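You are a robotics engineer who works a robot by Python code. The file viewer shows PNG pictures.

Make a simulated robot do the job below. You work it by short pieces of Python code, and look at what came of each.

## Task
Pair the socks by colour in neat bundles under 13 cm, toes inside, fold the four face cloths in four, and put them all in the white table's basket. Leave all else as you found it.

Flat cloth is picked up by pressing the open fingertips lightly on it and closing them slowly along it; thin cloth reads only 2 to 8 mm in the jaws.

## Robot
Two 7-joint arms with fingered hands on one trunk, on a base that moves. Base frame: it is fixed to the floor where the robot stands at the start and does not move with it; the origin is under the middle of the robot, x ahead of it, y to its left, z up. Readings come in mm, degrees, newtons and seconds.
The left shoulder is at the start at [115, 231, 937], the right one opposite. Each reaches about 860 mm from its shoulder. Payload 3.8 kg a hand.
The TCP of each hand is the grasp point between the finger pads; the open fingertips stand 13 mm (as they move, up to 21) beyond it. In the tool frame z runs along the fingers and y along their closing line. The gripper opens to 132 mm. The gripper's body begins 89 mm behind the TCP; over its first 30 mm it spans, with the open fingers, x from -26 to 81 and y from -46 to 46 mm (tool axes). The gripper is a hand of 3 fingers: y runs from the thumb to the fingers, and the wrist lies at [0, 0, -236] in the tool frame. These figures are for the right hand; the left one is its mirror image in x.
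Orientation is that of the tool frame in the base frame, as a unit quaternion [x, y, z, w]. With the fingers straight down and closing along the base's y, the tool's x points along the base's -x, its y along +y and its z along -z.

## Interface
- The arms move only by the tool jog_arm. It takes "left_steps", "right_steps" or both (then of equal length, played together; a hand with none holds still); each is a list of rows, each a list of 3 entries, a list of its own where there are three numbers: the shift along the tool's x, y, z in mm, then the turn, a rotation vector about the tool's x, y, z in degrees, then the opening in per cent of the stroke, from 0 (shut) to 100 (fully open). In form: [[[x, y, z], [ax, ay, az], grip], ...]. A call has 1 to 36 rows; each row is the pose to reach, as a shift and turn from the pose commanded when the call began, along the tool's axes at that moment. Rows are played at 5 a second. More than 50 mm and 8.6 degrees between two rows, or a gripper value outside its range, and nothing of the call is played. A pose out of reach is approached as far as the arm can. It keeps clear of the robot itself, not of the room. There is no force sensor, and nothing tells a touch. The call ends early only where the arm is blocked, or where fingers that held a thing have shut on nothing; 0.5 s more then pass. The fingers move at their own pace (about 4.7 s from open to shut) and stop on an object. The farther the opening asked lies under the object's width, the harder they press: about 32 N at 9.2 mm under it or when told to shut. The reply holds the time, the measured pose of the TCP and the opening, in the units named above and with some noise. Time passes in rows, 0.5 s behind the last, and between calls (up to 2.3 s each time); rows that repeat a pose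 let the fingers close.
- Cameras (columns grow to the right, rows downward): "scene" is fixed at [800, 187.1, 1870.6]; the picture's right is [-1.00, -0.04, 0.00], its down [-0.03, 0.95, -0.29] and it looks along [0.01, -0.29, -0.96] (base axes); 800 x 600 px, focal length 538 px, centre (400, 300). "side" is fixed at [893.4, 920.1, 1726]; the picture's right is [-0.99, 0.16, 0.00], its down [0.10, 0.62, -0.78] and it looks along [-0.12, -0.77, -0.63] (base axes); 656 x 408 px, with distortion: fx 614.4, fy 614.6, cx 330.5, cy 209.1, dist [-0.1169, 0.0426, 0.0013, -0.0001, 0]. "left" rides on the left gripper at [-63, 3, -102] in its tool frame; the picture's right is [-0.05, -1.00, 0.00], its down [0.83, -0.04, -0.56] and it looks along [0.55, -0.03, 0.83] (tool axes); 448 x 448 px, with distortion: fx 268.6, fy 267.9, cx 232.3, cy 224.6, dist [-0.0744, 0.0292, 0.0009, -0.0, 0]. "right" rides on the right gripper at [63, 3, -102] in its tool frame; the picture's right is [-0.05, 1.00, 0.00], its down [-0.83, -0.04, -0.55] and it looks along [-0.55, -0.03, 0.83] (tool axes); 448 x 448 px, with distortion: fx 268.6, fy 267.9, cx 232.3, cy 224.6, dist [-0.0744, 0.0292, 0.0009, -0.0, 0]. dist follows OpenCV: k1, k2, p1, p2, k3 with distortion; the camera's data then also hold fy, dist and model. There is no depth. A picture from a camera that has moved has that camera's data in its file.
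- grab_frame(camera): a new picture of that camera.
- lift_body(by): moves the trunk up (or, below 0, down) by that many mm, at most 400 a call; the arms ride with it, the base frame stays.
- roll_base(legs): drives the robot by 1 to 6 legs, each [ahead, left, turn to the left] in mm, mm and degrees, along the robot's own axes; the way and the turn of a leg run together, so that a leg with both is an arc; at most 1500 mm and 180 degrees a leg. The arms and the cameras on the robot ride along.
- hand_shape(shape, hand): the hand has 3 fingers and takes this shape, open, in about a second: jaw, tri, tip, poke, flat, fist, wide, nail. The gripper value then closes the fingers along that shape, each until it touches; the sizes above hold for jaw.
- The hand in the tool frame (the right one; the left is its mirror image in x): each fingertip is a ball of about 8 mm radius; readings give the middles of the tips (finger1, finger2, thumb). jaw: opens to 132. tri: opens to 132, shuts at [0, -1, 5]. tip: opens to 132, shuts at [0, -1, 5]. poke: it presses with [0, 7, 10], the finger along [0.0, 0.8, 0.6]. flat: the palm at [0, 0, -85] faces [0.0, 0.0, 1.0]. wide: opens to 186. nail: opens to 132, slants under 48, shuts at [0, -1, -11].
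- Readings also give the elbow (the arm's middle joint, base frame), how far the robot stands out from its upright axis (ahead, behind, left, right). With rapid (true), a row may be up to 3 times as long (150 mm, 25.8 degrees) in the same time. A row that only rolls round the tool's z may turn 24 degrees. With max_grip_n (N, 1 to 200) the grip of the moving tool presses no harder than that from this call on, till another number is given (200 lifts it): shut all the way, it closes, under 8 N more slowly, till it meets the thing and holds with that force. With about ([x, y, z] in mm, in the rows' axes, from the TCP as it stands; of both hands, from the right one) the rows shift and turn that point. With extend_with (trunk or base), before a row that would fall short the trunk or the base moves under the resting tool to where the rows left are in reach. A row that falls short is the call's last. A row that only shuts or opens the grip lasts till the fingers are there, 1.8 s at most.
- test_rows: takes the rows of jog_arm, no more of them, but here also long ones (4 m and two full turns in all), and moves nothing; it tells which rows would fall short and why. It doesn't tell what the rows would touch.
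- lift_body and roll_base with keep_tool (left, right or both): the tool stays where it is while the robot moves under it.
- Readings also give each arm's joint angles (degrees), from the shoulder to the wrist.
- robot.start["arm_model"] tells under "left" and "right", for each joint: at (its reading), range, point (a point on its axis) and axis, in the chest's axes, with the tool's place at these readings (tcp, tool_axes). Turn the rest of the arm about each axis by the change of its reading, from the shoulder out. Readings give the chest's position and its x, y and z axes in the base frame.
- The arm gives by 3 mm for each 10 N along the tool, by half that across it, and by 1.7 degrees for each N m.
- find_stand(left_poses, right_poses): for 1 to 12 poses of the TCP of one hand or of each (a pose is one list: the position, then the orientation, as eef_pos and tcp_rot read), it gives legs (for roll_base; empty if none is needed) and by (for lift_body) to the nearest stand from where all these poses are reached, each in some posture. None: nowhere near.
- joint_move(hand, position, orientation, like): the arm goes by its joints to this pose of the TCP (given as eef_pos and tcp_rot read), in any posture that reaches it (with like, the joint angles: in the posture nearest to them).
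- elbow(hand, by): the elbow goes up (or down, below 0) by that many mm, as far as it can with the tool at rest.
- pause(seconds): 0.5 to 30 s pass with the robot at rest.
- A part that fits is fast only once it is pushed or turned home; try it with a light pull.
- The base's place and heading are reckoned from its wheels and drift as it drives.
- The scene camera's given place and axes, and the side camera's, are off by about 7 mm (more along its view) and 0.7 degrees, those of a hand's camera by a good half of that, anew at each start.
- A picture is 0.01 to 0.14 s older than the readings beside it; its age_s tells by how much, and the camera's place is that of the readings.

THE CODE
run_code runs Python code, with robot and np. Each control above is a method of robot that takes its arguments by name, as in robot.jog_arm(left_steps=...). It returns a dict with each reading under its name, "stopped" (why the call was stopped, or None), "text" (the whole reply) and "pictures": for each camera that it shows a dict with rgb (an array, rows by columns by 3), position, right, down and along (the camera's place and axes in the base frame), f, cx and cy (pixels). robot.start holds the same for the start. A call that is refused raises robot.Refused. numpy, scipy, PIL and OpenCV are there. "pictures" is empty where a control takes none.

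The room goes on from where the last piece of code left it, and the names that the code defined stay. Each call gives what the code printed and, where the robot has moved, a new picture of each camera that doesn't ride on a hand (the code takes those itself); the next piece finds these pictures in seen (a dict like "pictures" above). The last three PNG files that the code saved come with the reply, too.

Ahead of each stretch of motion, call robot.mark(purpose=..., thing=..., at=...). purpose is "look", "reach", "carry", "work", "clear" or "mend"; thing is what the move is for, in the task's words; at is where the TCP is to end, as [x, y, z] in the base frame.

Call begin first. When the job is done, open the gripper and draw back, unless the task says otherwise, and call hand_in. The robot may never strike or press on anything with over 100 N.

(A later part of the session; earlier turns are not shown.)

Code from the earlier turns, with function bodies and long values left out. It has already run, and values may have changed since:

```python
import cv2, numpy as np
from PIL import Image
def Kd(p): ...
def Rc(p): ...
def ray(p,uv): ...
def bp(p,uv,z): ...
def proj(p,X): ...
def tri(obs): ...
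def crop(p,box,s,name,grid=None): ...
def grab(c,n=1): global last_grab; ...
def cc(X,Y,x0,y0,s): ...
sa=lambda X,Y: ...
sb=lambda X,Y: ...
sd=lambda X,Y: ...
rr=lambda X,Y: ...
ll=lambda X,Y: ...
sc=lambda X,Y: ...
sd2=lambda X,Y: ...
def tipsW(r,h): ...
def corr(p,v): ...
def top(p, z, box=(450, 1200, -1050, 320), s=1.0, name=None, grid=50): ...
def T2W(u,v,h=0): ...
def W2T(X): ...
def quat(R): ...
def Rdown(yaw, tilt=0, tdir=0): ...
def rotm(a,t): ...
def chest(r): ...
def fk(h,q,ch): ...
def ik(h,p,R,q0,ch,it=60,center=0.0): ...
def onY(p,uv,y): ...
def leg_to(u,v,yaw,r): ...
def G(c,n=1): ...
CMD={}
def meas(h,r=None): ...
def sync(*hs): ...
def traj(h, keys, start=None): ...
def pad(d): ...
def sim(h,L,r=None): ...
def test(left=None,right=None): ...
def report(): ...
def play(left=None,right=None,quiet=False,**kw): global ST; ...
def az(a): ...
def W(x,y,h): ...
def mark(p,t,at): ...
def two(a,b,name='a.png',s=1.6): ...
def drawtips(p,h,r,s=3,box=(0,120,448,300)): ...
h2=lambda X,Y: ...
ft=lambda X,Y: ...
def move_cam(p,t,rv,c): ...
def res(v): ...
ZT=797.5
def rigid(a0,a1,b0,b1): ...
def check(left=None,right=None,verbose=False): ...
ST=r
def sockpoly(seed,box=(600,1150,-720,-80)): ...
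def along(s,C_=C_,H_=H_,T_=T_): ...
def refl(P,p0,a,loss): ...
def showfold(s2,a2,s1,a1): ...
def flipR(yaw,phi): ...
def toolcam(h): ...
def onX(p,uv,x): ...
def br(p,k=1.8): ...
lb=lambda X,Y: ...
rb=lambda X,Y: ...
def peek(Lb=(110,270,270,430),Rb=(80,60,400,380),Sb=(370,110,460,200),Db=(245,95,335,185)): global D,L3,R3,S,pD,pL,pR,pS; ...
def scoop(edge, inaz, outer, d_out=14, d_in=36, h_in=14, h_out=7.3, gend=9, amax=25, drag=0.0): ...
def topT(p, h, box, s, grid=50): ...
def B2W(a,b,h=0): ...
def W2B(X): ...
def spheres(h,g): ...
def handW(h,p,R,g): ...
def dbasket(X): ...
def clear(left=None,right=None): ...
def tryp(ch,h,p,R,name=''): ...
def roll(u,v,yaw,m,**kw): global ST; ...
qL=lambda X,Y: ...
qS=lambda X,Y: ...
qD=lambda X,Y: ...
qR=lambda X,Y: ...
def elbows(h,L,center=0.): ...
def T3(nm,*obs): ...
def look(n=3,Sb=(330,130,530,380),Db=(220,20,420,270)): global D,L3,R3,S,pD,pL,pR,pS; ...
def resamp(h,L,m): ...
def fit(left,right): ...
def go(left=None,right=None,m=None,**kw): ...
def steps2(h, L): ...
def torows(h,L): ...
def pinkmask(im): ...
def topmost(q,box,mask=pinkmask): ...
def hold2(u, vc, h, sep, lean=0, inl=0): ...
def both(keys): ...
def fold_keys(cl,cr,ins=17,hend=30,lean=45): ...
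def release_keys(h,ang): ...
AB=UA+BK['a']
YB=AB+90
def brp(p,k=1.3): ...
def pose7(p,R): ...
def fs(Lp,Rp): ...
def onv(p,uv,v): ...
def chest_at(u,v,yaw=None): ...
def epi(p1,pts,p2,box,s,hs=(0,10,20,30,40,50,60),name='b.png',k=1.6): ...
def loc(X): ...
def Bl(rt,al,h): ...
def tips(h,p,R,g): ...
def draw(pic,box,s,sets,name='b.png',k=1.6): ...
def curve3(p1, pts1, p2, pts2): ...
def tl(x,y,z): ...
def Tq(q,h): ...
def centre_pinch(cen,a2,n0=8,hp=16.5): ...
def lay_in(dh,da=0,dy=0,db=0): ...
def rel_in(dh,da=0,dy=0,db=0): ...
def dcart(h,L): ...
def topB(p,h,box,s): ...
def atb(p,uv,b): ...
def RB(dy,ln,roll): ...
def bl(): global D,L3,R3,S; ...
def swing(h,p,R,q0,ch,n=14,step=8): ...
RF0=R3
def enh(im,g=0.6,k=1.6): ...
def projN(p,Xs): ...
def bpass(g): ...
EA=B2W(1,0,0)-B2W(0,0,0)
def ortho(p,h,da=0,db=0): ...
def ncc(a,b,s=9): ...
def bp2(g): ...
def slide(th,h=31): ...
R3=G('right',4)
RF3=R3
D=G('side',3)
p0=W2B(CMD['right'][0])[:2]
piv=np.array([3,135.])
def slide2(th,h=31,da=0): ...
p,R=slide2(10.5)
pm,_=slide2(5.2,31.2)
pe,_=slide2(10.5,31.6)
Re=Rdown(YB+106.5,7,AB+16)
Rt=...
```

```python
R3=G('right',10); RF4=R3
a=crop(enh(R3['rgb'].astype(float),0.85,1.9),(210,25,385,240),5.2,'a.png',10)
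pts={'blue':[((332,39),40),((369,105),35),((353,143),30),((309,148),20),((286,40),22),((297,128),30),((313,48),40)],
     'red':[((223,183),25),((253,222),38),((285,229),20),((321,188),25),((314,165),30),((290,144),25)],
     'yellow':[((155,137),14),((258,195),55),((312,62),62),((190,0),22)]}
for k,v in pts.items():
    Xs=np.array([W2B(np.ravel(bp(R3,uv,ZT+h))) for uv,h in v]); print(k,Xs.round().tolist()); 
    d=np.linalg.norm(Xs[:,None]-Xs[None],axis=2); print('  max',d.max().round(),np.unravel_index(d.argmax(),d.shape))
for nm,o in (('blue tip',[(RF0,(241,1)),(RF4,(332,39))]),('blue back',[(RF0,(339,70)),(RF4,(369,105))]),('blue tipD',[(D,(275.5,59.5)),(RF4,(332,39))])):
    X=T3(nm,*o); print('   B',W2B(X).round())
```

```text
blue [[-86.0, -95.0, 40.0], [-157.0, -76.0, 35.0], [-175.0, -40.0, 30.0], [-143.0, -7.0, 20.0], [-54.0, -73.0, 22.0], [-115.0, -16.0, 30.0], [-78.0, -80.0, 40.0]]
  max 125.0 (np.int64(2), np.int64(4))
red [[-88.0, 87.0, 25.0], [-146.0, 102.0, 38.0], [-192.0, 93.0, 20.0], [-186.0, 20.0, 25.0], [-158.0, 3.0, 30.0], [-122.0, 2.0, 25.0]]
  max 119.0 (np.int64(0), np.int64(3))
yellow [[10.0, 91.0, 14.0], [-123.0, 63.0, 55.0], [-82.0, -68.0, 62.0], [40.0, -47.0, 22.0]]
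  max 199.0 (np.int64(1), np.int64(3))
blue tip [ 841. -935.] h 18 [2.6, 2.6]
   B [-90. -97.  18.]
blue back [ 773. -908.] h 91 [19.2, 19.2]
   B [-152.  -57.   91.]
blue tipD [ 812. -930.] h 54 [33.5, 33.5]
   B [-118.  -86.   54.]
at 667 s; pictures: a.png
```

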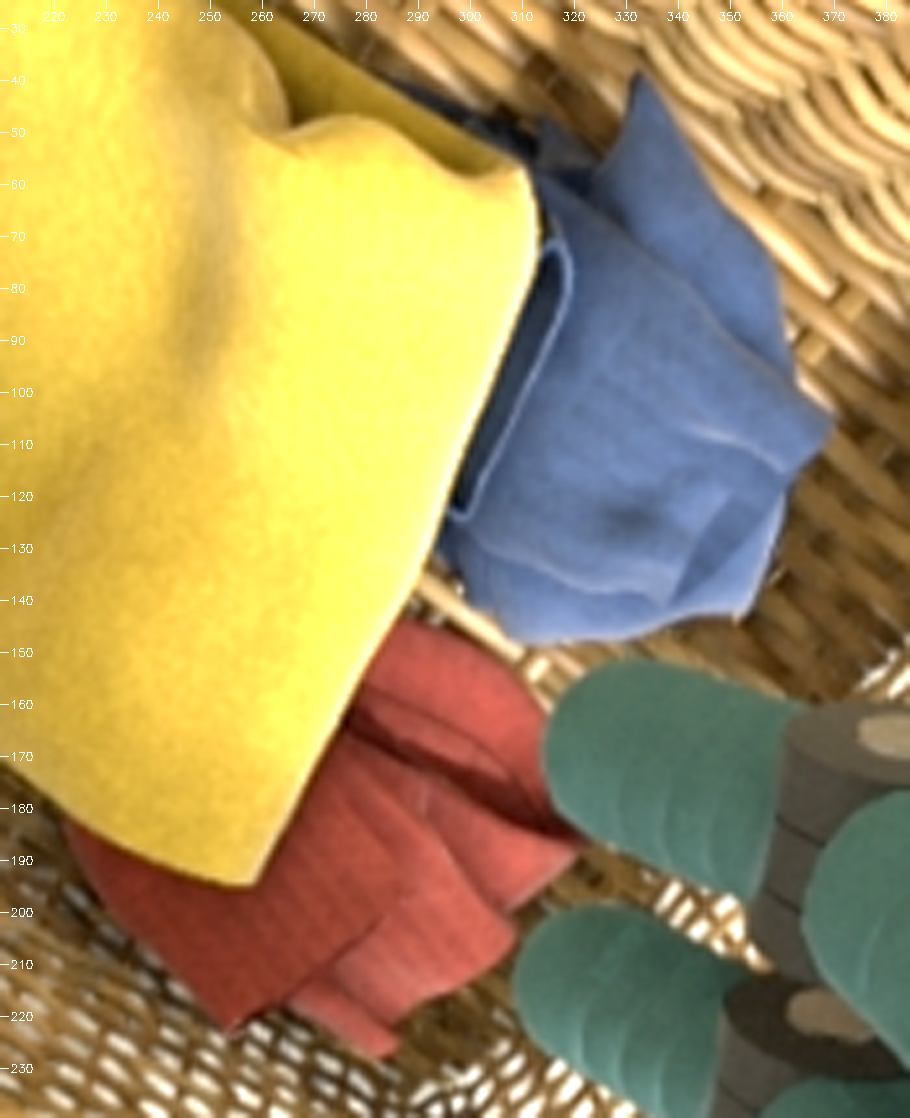

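```python
S=G('scene',10); D=G('side',10)
a=crop(enh(RF4['rgb'].astype(float),0.6,2.2),(265,20,335,80),14,'a.png',10)
b1=crop(enh(S['rgb'].astype(float),0.8,1.9),(400,0,456,42),14,'b.png',5); b2=crop(enh(D['rgb'].astype(float),0.8,1.9),(250,50,296,84),17.3,'b.png',5)
Image.fromarray(np.hstack([b1[:588],b2[:588]])).save('b.png')
print('cam',W2B(np.array(RF4['position'])).round(),W2B(np.array(RF0['position'])).round())
for nm,o in (('back1',[(RF0,(339,70)),(RF4,(353,143))]),('back1 SD',[(S,(438.5,4)),(D,(287,71)),(RF4,(353,143))]),('back2',[(RF0,(321,26)),(RF4,(369,105))]),('back2 D',[(D,(275.5,59.5)),(RF4,(369,105))]),('left',[(S,(424,21)),(RF4,(309,148))])):
    X=T3(nm,*o); print('   B',W2B(X).round())
for h in (10,20,30): print(h,'front now',W2B(np.ravel(bp(RF4,(286,40),ZT+h))).round(),'front before',W2B(np.ravel(bp(RF0,(210,42),ZT+h))).round())
```

```text
cam [-47. -37. 332.] [-122.  -59.  309.]
back1 [ 738. -896.] h 7 [0.4, 0.4]
   B [-184.  -40.    7.]
back1 SD [ 746. -895.] h 29 [1.0, 1.3, 1.4]
   B [-177.  -40.   29.]
back2 [ 770. -926.] h 31 [1.5, 1.5]
   B [-159.  -76.   31.]
back2 D [ 780. -922.] h 60 [0.6, 0.6]
   B [-148.  -73.   60.]
left [ 776. -855.] h 16 [4.1, 4.1]
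   B [-140.   -6.   16.]
10 front now [-54. -74.  10.] front before [-60. -65.  10.]
20 front now [-54. -73.  20.] front before [-62. -64.  20.]
30 front now [-54. -72.  30.] front before [-64. -64.  30.]
at 667 s; pictures: a.png, b.png
```

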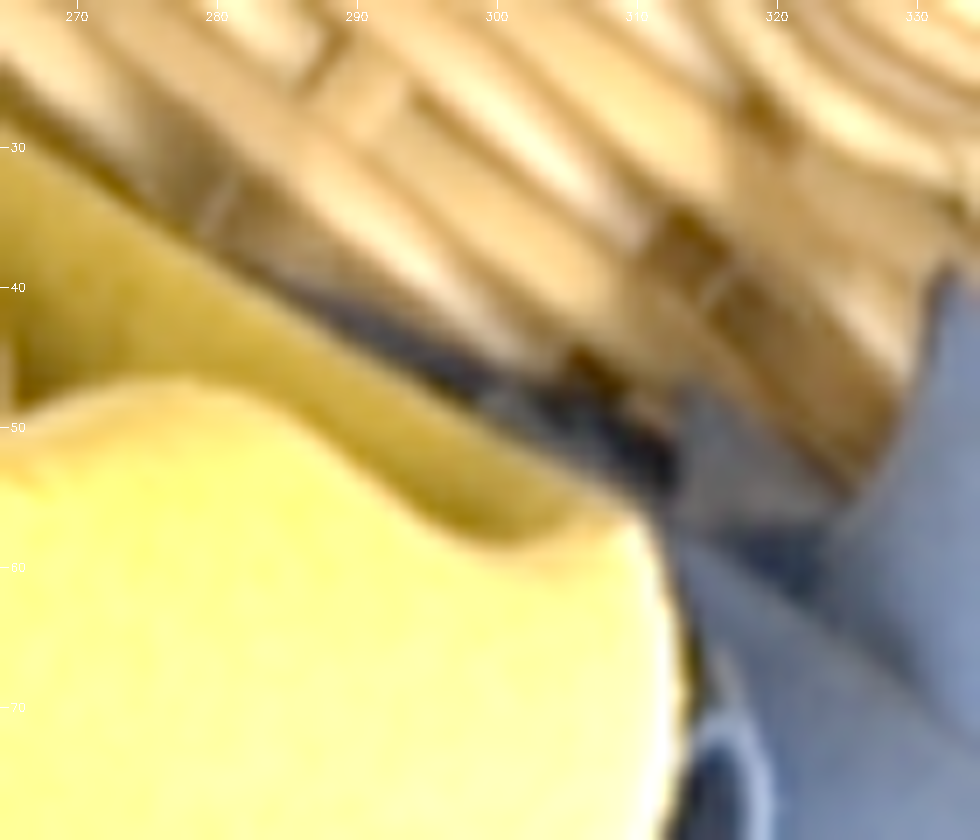

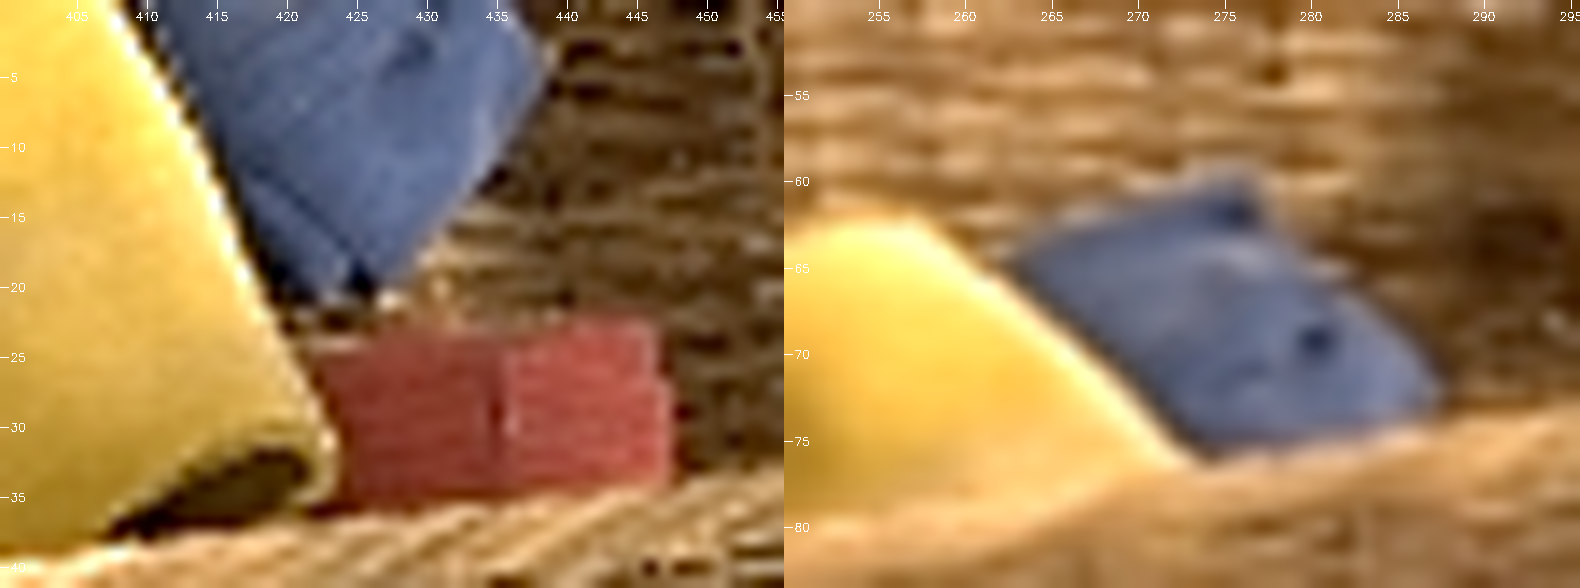

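```python
Rn=Rdown(YB-90)
Rt=traj('right',[(15,B2W(-186,-12,140),Rn,26)])
go(None,Rt,('mend','blue sock bundle'))
R3=G('right',8); RF5=R3
print(W2B(np.array(R3['position'])).round())
a=crop(enh(R3['rgb'].astype(float),0.85,1.7),(0,0,448,400),2.7,'a.png',20)
```

```text
resampled 15 -> 16
clear {'basket': (38.1, 15, 'right'), 'table': (127.0, 15, 'right'), 'knuckle': (145.0, 15, 'right'), 'wall': (275.3, 15, 'left'), 'hands': (750.3, 3)}
left T [ 284.4 -289.3  150.2] W [807.9  28.9 947.7] err [0.  0.1 0. ] rot 0.0 w 38.8 tips [[-11.2, 28.2, 5.3], [11.9, 28.2, 5.2], [-0.1, -28.3, 3.4]] q [134.  81. -95. 119. -76.  80.  64.] elb [590.9, 252.1, 1212.1]
right T [   90.5 -1168.7   139.2] W [ 732.8 -868.4  936.7] err [ 0.8  0.2 -0.8] rot 0.2 w 25.2 tips [[12.5, 21.5, 4.8], [-12.0, 21.0, 5.2], [0.0, -19.8, 3.9]] q [ 88. 135. -84.  90. -63.  79.  63.] elb [459.1, -757.0, 1218.0]
t 670.6 chest [412.9, -237.7, 1079.7]
[-244.  -11.  243.]
at 671 s; pictures: scene, side, a.png
```

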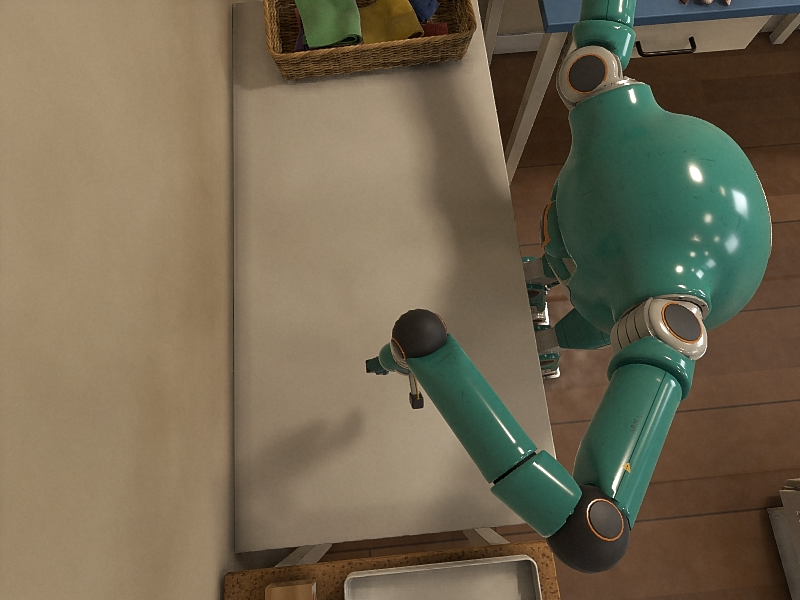

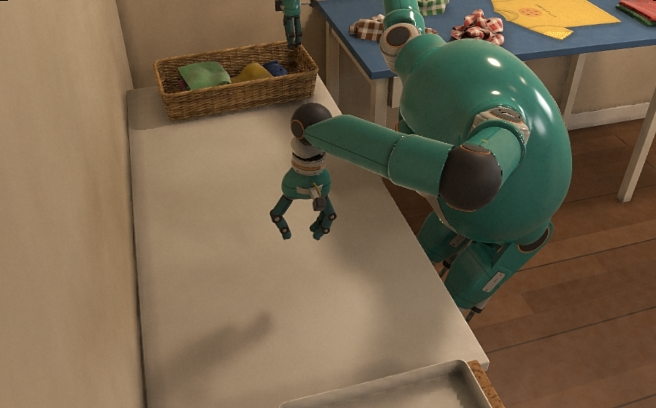

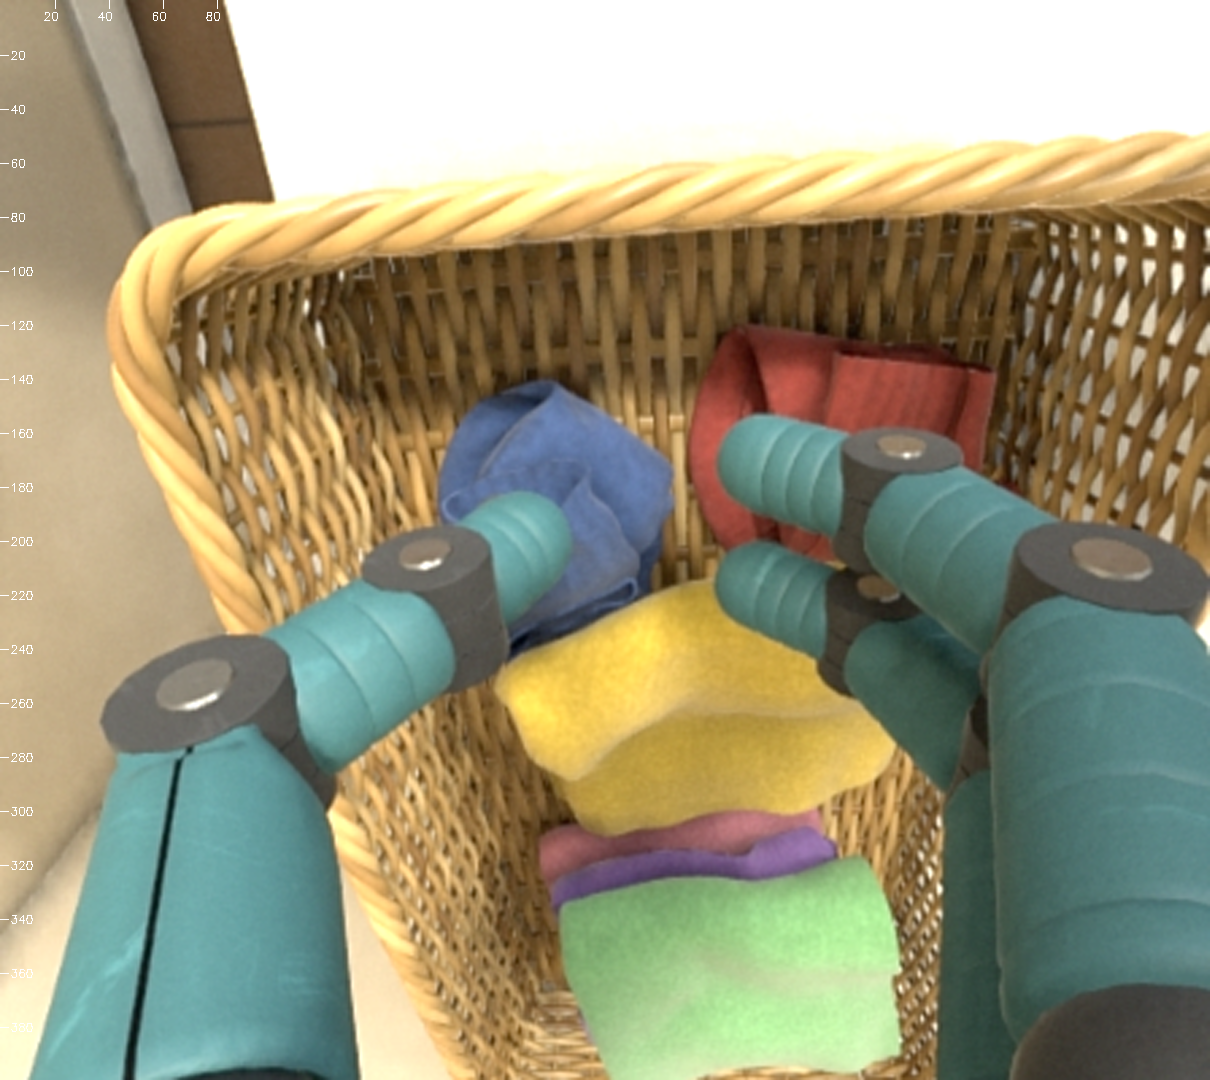

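```python
a=crop(enh(RF5['rgb'].astype(float),0.85,1.7),(155,110,395,250),6,'a.png',10)
PT={}
for nm,o in (('red back right',[(RF5,(276,121)),(RF4,(321,188))]),('red cuff r',[(RF5,(310,131)),(RF4,(308,206))]),('red tab',[(RF5,(368,138)),(RF4,(285,229))]),('red cuff l',[(RF5,(357,137)),(RF4,(287,221))]),('red right',[(RF5,(255,168)),(RF4,(298,146))]),('red top corner',[(RF5,(380,185)),(RF4,(253,222))]),
             ('blue back',[(RF5,(205,140.5)),(RF4,(353,143))]),('blue left',[(RF5,(249,175)),(RF4,(309,148))]),('blue r',[(RF5,(163,187)),(RF4,(369,105))])):
    X=T3(nm,*o); PT[nm]=W2B(X); print('   B',W2B(X).round())
for h in (10,20,30): print(h,[W2B(np.ravel(bp(RF5,uv,ZT+h))).round() for uv in ((268,202),(241,218),(255,168))])
for nm,uv in (('floor edge',(250,92)),('floor l',(385,92)),('floor r',(135,105))): print(nm,W2B(np.ravel(bp(RF5,uv,ZT+8))).round())
for uv in ((150,92),(250,84),(350,77)): print('rim inner',W2B(np.ravel(bp(RF5,uv,ZT+95))).round())
```

```text
red back right [ 722. -836.] h 17 [0.1, 0.1]
   B [-190.   22.   17.]
red cuff r [ 722. -813.] h 35 [0.2, 0.2]
   B [-186.   45.   35.]
red tab [ 719. -772.] h 45 [1.9, 1.9]
   B [-182.   85.   45.]
red cuff l [ 722. -778.] h 36 [2.9, 2.9]
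   B [-180.   79.   36.]
red right [ 775. -845.] h -9 [1.6, 1.6]
   B [-140.    4.   -9.]
red top corner [ 754. -750.] h 47 [2.7, 2.7]
   B [-143.  101.   47.]
blue back [ 744. -894.] h 20 [1.4, 1.4]
   B [-179.  -39.   20.]
blue left [ 772. -854.] h 17 [2.4, 2.4]
   B [-144.   -4.   17.]
blue r [ 777. -923.] h 49 [1.2, 1.2]
   B [-152.  -74.   49.]
10 [array([-111.,   17.,   10.]), array([-93., -11.,  10.]), array([-147.,    4.,   10.])]
20 [array([-116.,   16.,   20.]), array([-100.,  -11.,   20.]), array([-151.,    4.,   20.])]
30 [array([-122.,   14.,   30.]), array([-106.,  -11.,   30.]), array([-156.,    3.,   30.])]
floor edge [-212.    1.    8.]
floor l [-208.  111.    8.]
floor r [-209.  -94.    8.]
rim inner [-227.  -54.   95.]
rim inner [-228.   -3.   95.]
rim inner [-229.   47.   95.]
at 671 s; pictures: a.png
```

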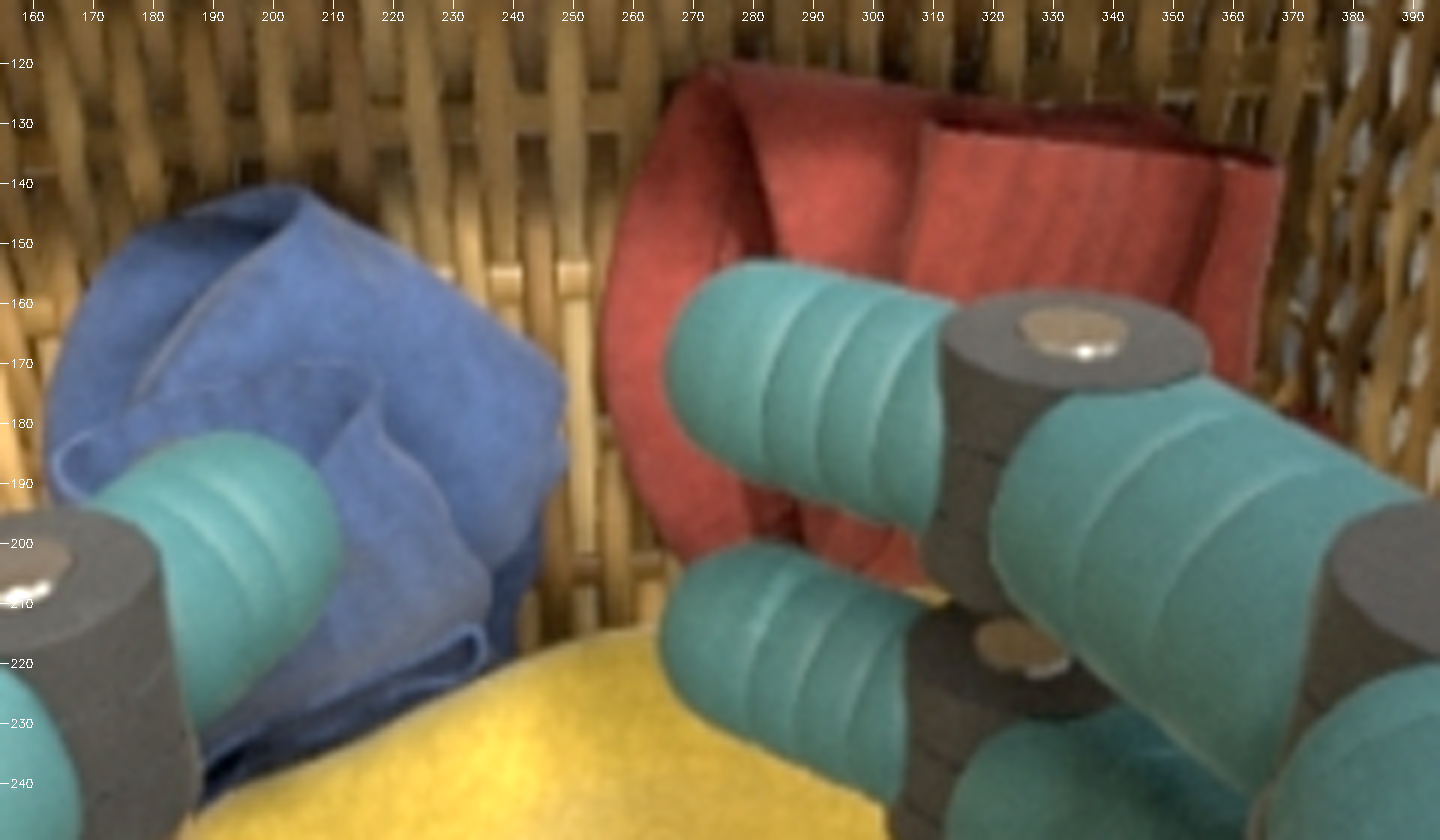

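```python
Rq=Rdown(YB-102,10,AB+90)
def thumb_at(a_,b_,h_,g=20): return B2W(a_,b_,h_)-Rq@np.array([0,-g/2-8.5,4.0])
k0=thumb_at(-192,-44,70); k1=thumb_at(-192,-44,18); k2=thumb_at(-164,-47,19); k3=thumb_at(-170,-46,60)
for k in (k1,k2): print(W2B(k).round(),[W2B(x).round() for x in tips('right',k,Rq,20)])
Rt=traj('right',[(3,k0,Rq,20),(3,k1,Rq,20)])+traj('right',[(5,k2,Rq,20)],start=(k1,Rq,20))+traj('right',[(3,k3,Rq,22),(4,B2W(-180,-22,150),Rdown(YB-90),46)],start=(k2,Rq,20))
print(clear(None,Rt))
```

```text
[-188.  -27.   25.] [array([-196.,   -6.,   23.]), array([-173.,  -11.,   22.]), array([-192.,  -44.,   18.])]
[-160.  -30.   26.] [array([-168.,   -9.,   24.]), array([-145.,  -14.,   23.]), array([-164.,  -47.,   19.])]
{'basket': (10.3, 5, 'right'), 'table': (9.1, 5, 'right'), 'knuckle': (24.4, 5, 'right'), 'wall': (275.3, 17, 'left'), 'hands': (790.0, 17)}
at 671 s; pictures: none, as the robot has not moved
```

```python
go(None,Rt,('mend','blue sock bundle'))
R3=G('right',8); RF6=R3; S=G('scene',6); D=G('side',6)
a=crop(enh(R3['rgb'].astype(float),0.85,1.7),(110,70,410,320),4.4,'a.png',10)
b1=crop(enh(S['rgb'].astype(float),0.8,1.9),(400,0,456,42),14,'b.png',5); b2=crop(enh(D['rgb'].astype(float),0.8,1.9),(250,50,296,84),17.3,'b.png',5)
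Image.fromarray(np.hstack([b1[:588],b2[:588]])).save('b.png')
```

```text
clear {'basket': (10.3, 5, 'right'), 'table': (9.1, 5, 'right'), 'knuckle': (24.4, 5, 'right'), 'wall': (275.3, 17, 'left'), 'hands': (790.0, 17)}
left T [ 284.5 -289.4  150. ] W [808.   28.9 947.5] err [ 0.1  0.1 -0.2] rot 0.0 w 38.8 tips [[-11.2, 28.2, 5.3], [11.9, 28.2, 5.2], [-0.1, -28.3, 3.4]] q [134.  81. -95. 119. -76.  80.  64.] elb [590.9, 252.1, 1212.1]
right T [   97.2 -1178.9   149.8] W [ 740.8 -877.7  947.3] err [ 1.2 -0.3 -0.2] rot 0.3 w 44.8 tips [[11.5, 31.4, 5.0], [-11.8, 29.9, 5.8], [0.0, -32.3, 3.6]] q [ 93. 133. -84.  87. -65.  82.  62.] elb [465.0, -762.1, 1209.0]
t 674.7 chest [413.1, -237.7, 1079.5]
at 675 s; pictures: scene, side, a.png, b.png
```

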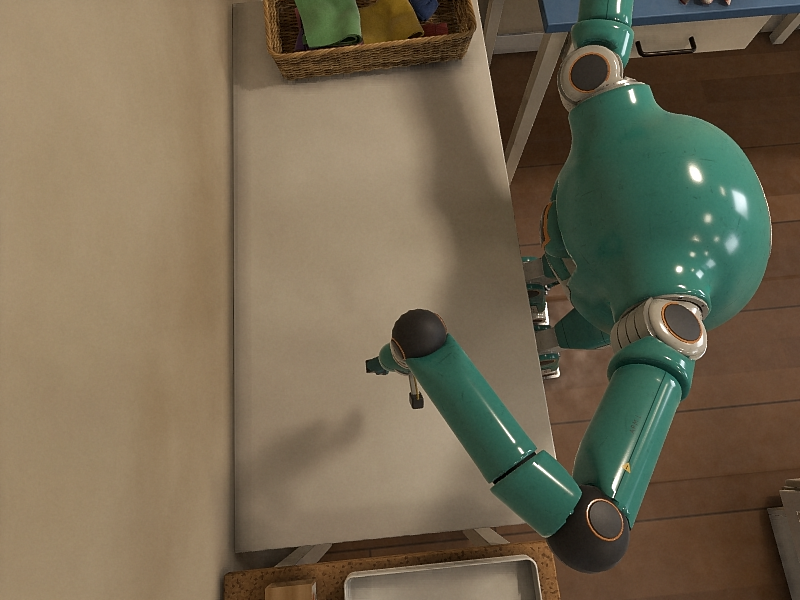

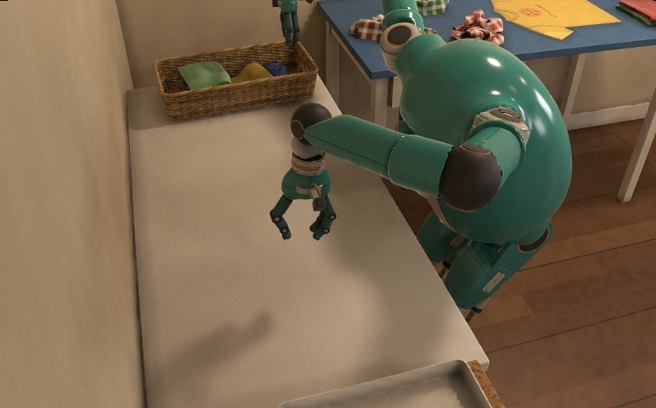

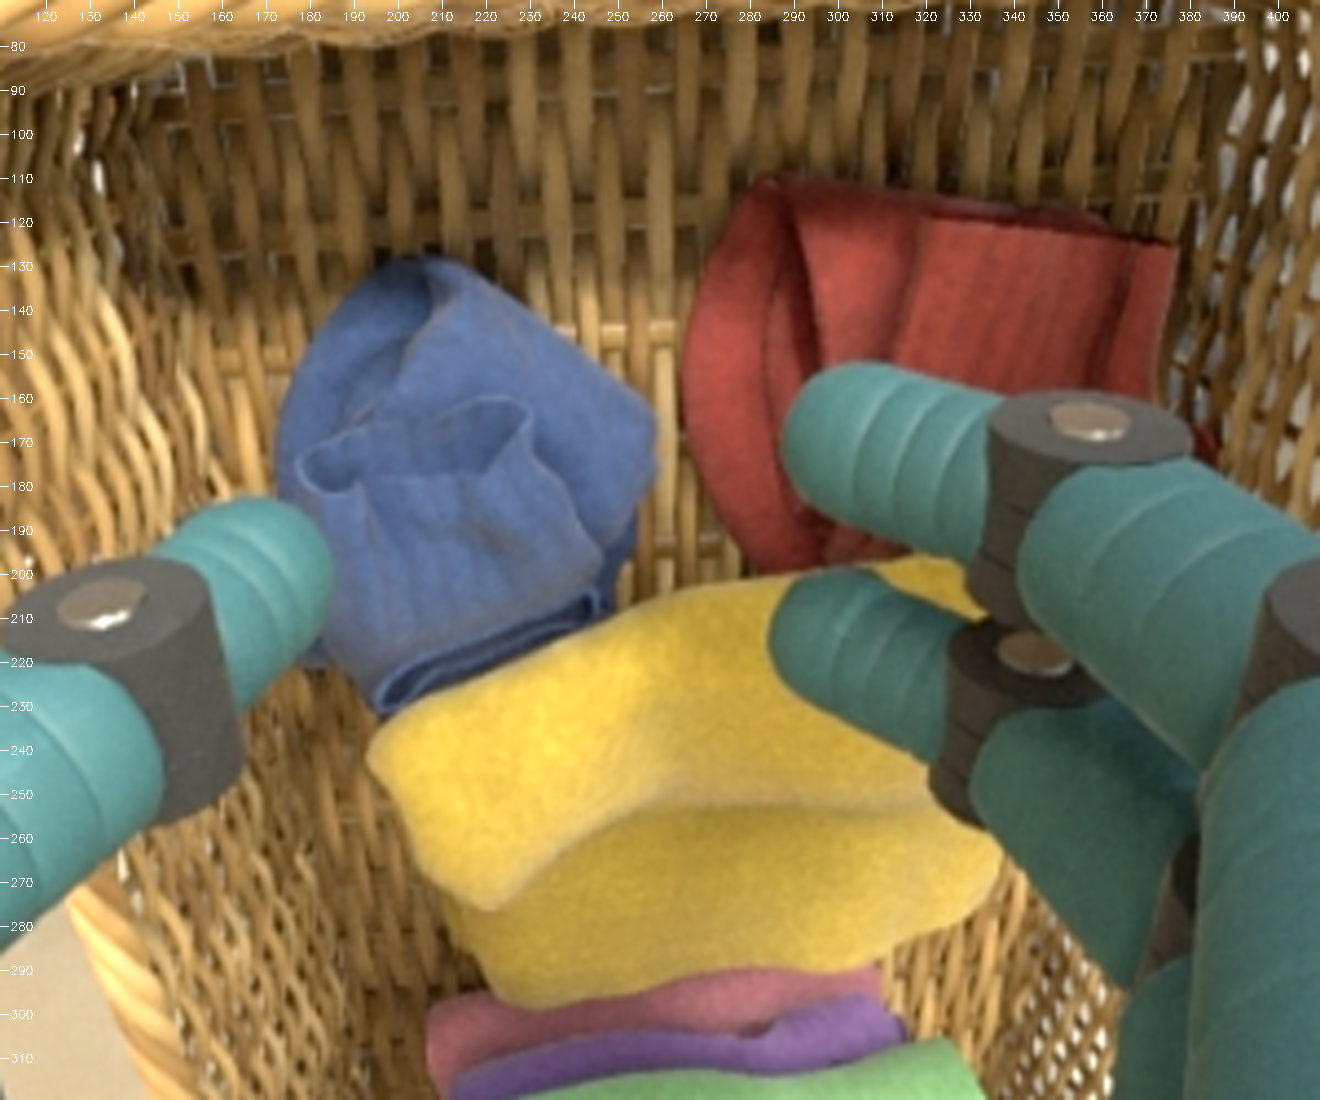

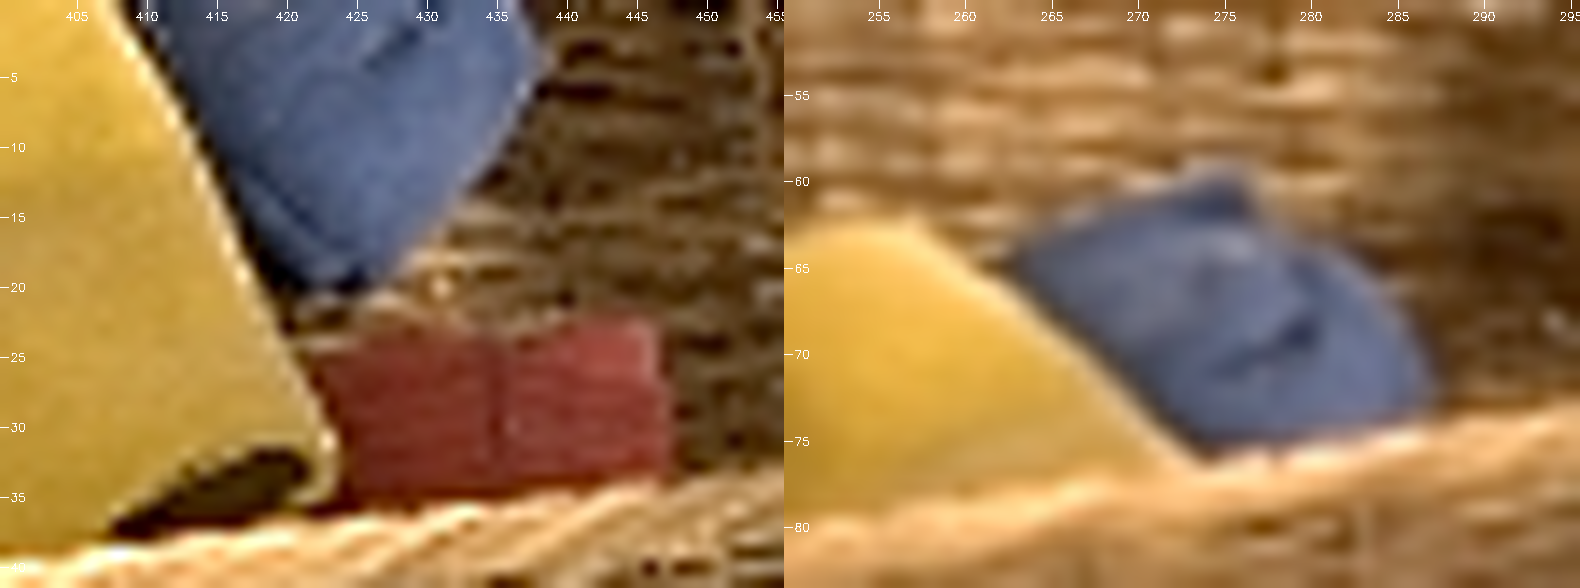

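```python
a=crop(enh(RF6['rgb'].astype(float),0.85,1.9),(165,150,275,260),8,'a.png',10); b=crop(enh(RF4['rgb'].astype(float),0.85,2.0),(275,45,385,155),8,'a.png',10)
Image.fromarray(np.hstack([a,b])).save('a.png')
for nm,o in (('outer cuff right',[(RF6,(195,229.5)),(RF4,(316.5,71))]),('outer cuff left',[(RF6,(245.5,205.5)),(RF4,(297.5,124))]),('outer cuff left5',[(RF5,(235,215)),(RF4,(297.5,124))]),('inner right',[(RF6,(177.5,176)),(RF4,(369,105))]),('inner left',[(RF6,(229,162)),(RF4,(338,139))]),('yellow right',[(RF6,(193,242)),(RF4,(311,60))]),('back',[(RF6,(208,128)),(S,(438.3,3.5)),(D,(287,71))])):
    X=T3(nm,*o); PT[nm]=W2B(X); print('   B',W2B(X).round())
```

```text
outer cuff right [ 834. -906.] h 45 [0.8, 0.8]
   B [-92. -66.  45.]
outer cuff left [ 807. -862.] h 37 [1.7, 1.7]
   B [-111.  -18.   37.]
outer cuff left5 [ 806. -862.] h 34 [1.8, 1.8]
   B [-112.  -18.   34.]
inner right [ 778. -922.] h 52 [1.4, 1.4]
   B [-151.  -73.   52.]
inner left [ 766. -883.] h 39 [2.2, 2.2]
   B [-155.  -32.   39.]
yellow right [ 845. -907.] h 51 [0.9, 0.9]
   B [-81. -69.  51.]
back [ 745. -901.] h 25 [1.7, 1.8, 1.6]
   B [-179.  -46.   25.]
at 675 s; pictures: a.png
```

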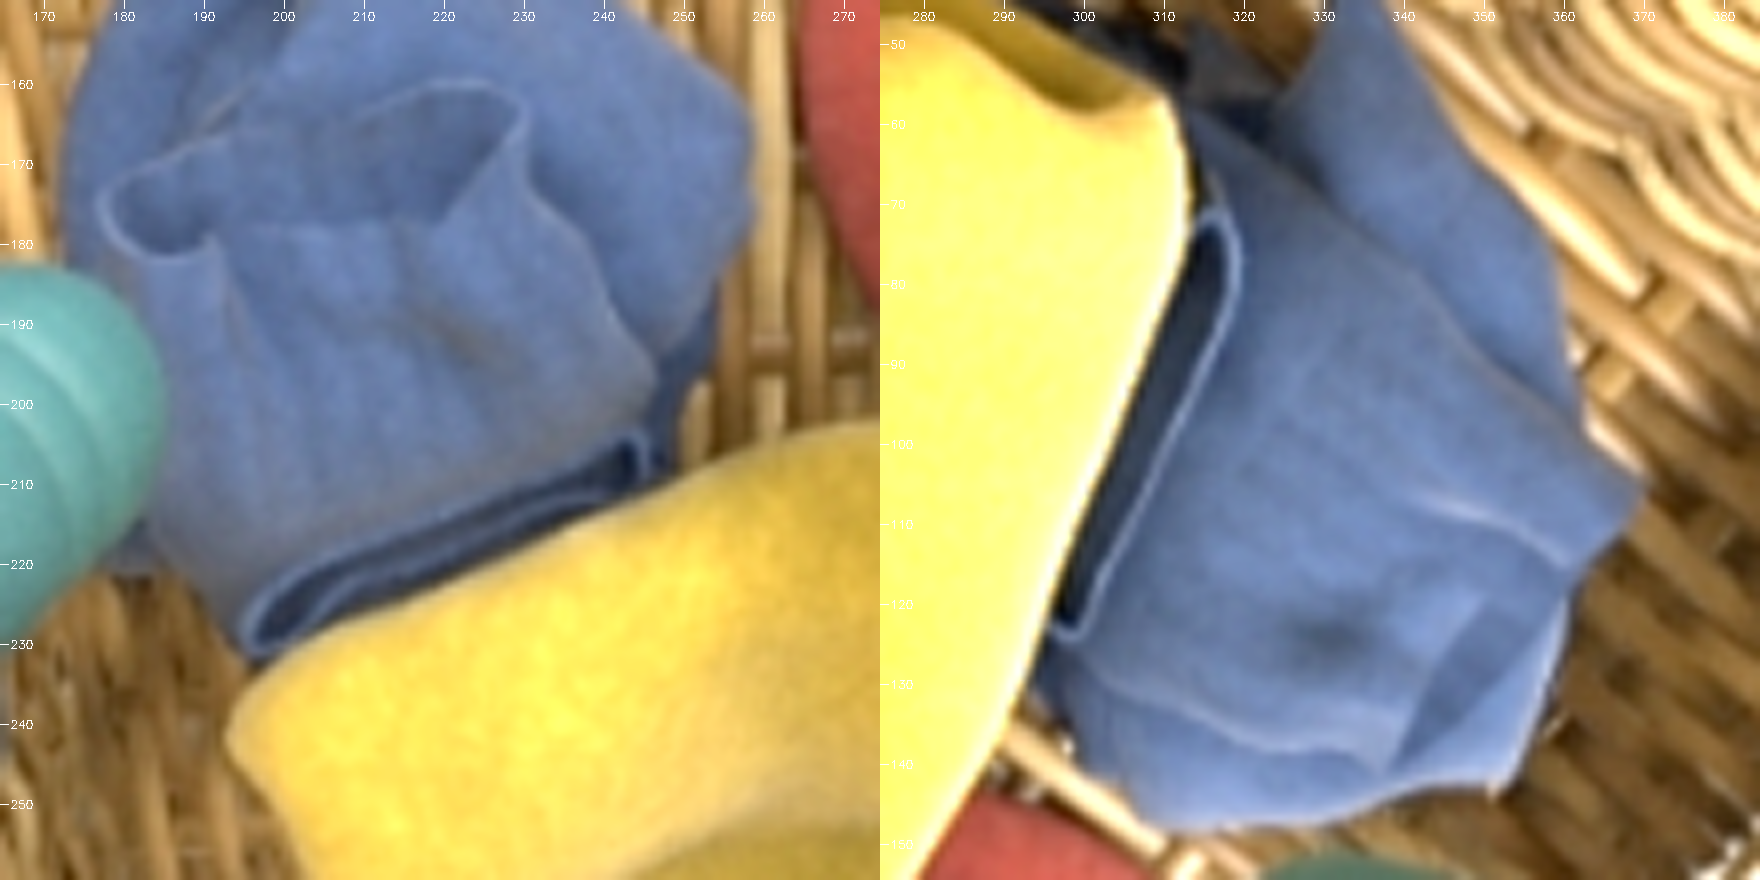

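```python
Cc=np.array([-101.5,-42.]); nn=np.array([0.93,0.368]); yc=AB+21.6-90
Rk=Rdown(yc,5,AB+21.6-90)   # a little lean to the right, so that the right fingertip stands higher
Rk=Rdown(yc,4,AB+21.6+90) if False else Rk
def fing(s,h,g,R=None):
    R=Rk if R is None else R
    q=Cc+nn*s; return B2W(q[0],q[1],h)-R@np.array([0,g/2+8,5.0])
for s_,h_,g_ in ((1,53,3),(20,34,20)): print([W2B(x).round() for x in tips('right',fing(s_,h_,g_),Rk,g_)])
Rt=traj('right',[(9,fing(0,78,3),Rk,3),(2,fing(1,54,3),Rk,3),(4,fing(19,48,20),Rk,20),(2,fing(20,35,20),Rk,20)])
print(clear(None,Rt),check(None,Rt))
```

```text
[array([-105.,  -31.,   52.]), array([-96., -53.,  54.]), array([-119.,  -49.,   54.])]
[array([-87., -24.,  33.]), array([-78., -46.,  35.]), array([-117.,  -48.,   35.])]
{'basket': (46.3, 11, 'right'), 'table': (26.0, 16, 'right'), 'knuckle': (43.9, 16, 'right'), 'wall': (275.3, 16, 'left'), 'hands': (777.2, 14)} True
at 675 s; pictures: scene, side
```

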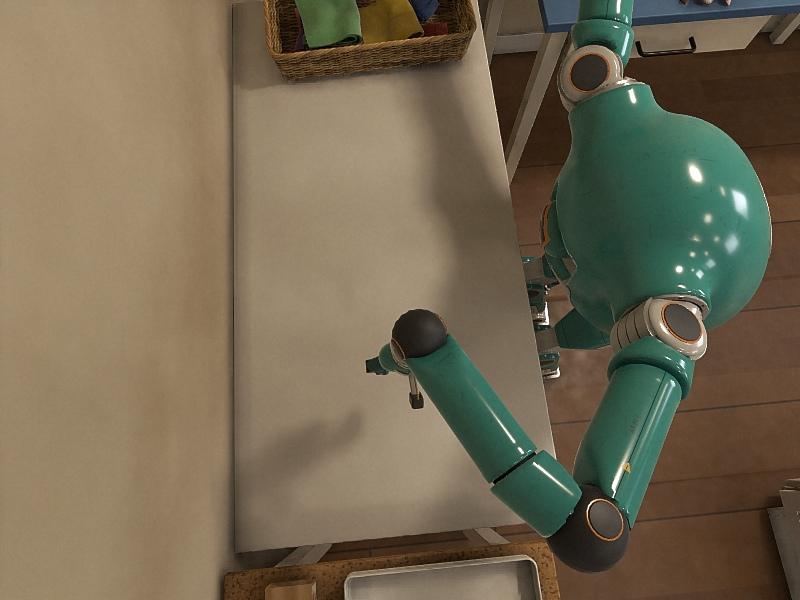

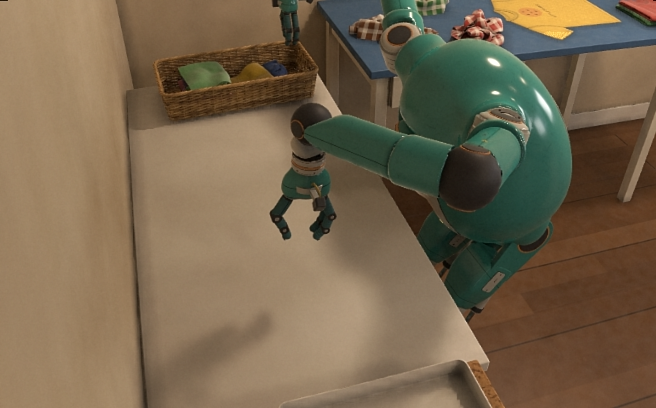

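```python
Rt=traj('right',[(9,fing(-1,76,12),Rk,12),(2,fing(0,54,12),Rk,12),(3,fing(18,48,24),Rk,24)])
go(None,Rt,('mend','blue sock bundle, outer cuff'))
R3=G('right',5); RF7=R3
a=crop(enh(R3['rgb'].astype(float),0.85,1.7),(80,60,400,340),4,'a.png',20)
for nm in ('outer cuff right','outer cuff left'): print(nm,proj(R3,B2W(*PT[nm])).round())
```

```text
clear {'basket': (43.4, 10, 'right'), 'table': (39.0, 13, 'right'), 'knuckle': (56.9, 13, 'right'), 'wall': (275.3, 13, 'left'), 'hands': (778.8, 13)}
left T [ 284.5 -289.4  150.2] W [808.   28.8 947.7] err [0.1 0.  0. ] rot 0.0 w 38.8 tips [[-11.2, 28.2, 5.3], [11.9, 28.2, 5.2], [-0.1, -28.3, 3.4]] q [134.  81. -95. 119. -76.  80.  64.] elb [590.8, 252.0, 1211.1]
right T [  174.4 -1195.9    52.8] W [ 819.5 -884.2  850.3] err [ 1.  -0.1 -0.2] rot 0.1 w 23.2 tips [[11.7, 20.0, 5.3], [-11.9, 20.1, 5.8], [0.0, -20.6, 4.7]] q [ 82. 118. -86.  80. -66.  65. 135.] elb [543.1, -767.9, 1181.9]
t 677.9 chest [413.2, -237.8, 1079.3]
outer cuff right [241. 234.]
outer cuff left [236. 132.]
at 678 s; pictures: scene, side, a.png
```

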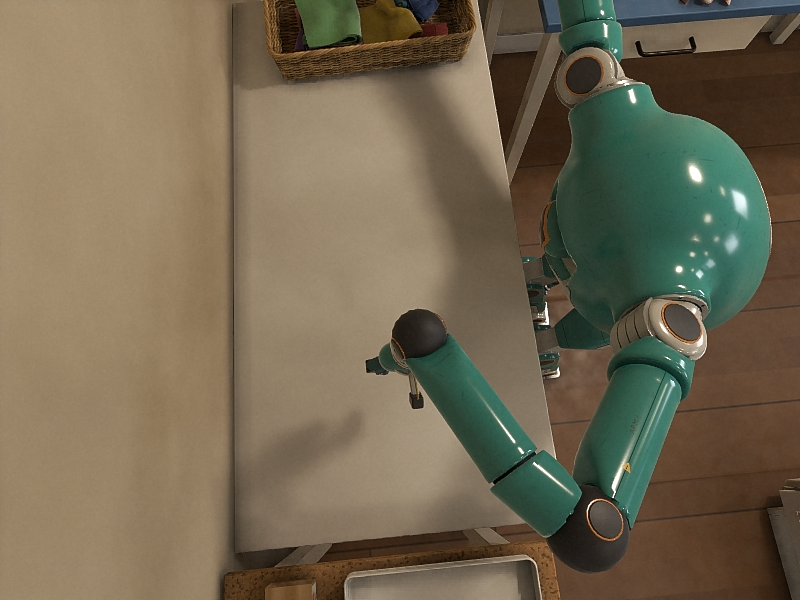

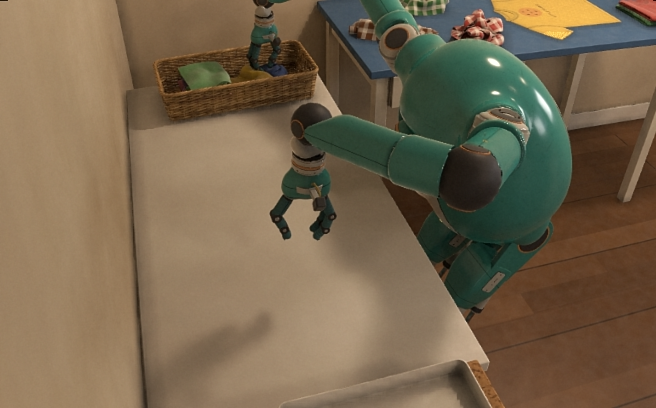

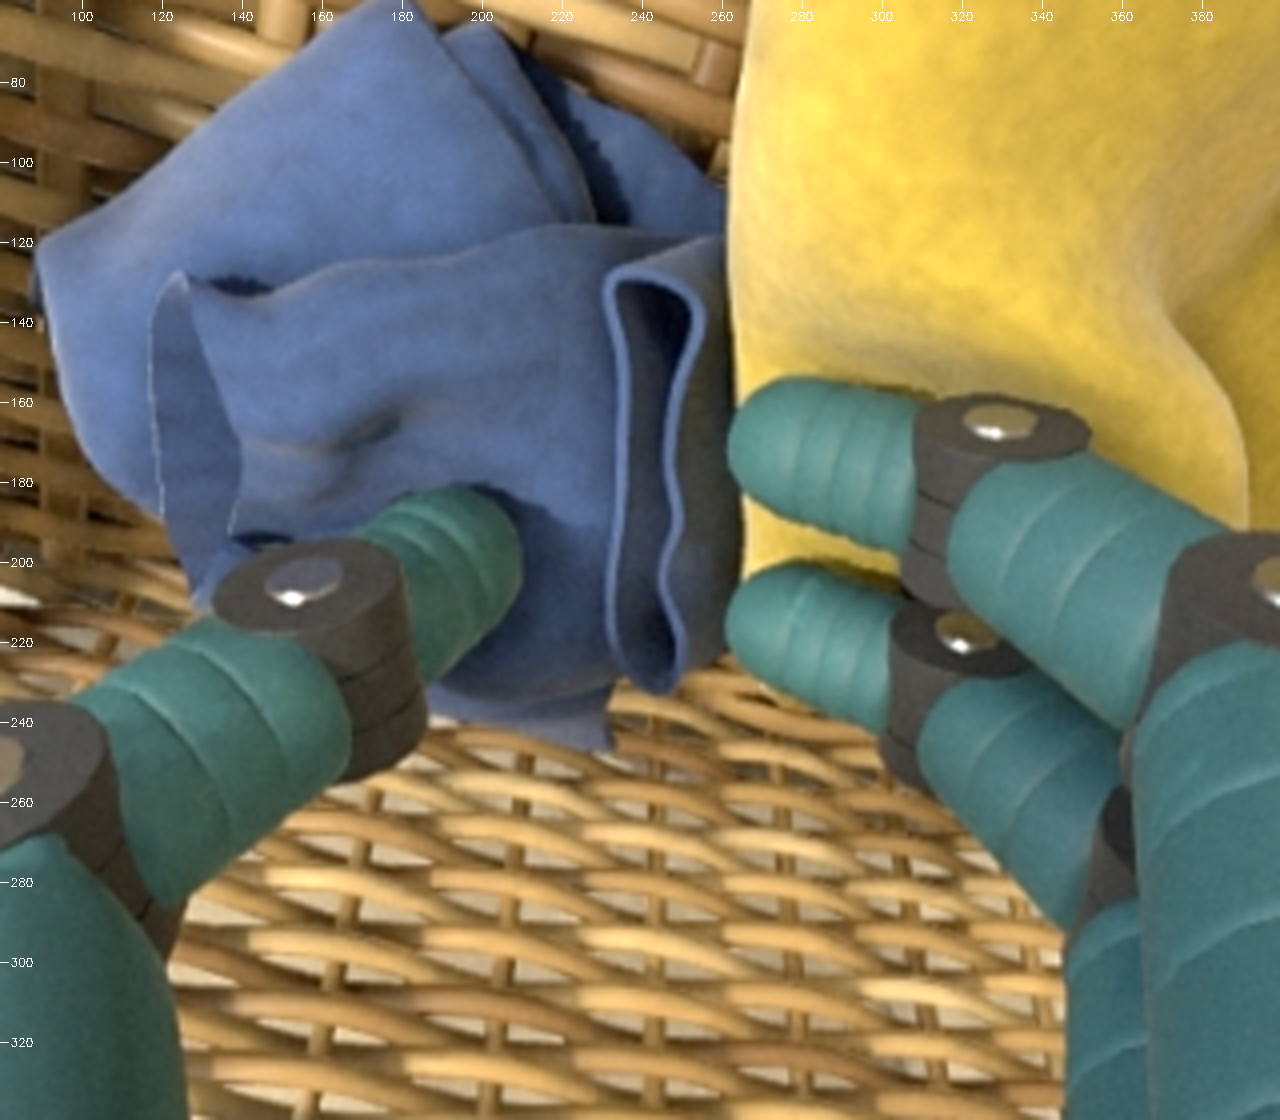

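```python
Rt=traj('right',[(2,fing(18,47,15),Rk,15),(3,fing(18,34,15),Rk,15)])
go(None,Rt,('mend','blue sock bundle, outer cuff'))
R3=G('right',5); RF8=R3
a=crop(enh(R3['rgb'].astype(float),0.85,1.7),(80,60,400,340),4,'a.png',20)
```

```text
clear {'basket': (47.0, 4, 'right'), 'table': (25.0, 4, 'right'), 'knuckle': (42.9, 4, 'right'), 'wall': (275.3, 4, 'left'), 'hands': (776.6, 1)}
left T [ 284.4 -289.3  150.2] W [807.9  28.9 947.7] err [0.  0.1 0. ] rot 0.0 w 38.8 tips [[-11.2, 28.2, 5.3], [11.9, 28.2, 5.2], [-0.1, -28.3, 3.4]] q [134.  81. -95. 119. -76.  80.  64.] elb [590.8, 252.0, 1211.1]
right T [  178.3 -1194.     39.3] W [ 823.2 -881.8  836.8] err [ 0.9 -0.   0.3] rot 0.1 w 15.6 tips [[11.3, 14.6, 5.2], [-11.8, 14.7, 5.3], [-0.4, -16.7, 3.5]] q [ 81. 117. -86.  80. -66.  63. 135.] elb [550.0, -769.0, 1178.1]
t 679.3 chest [413.1, -237.8, 1079.3]
at 680 s; pictures: scene, side, a.png
```

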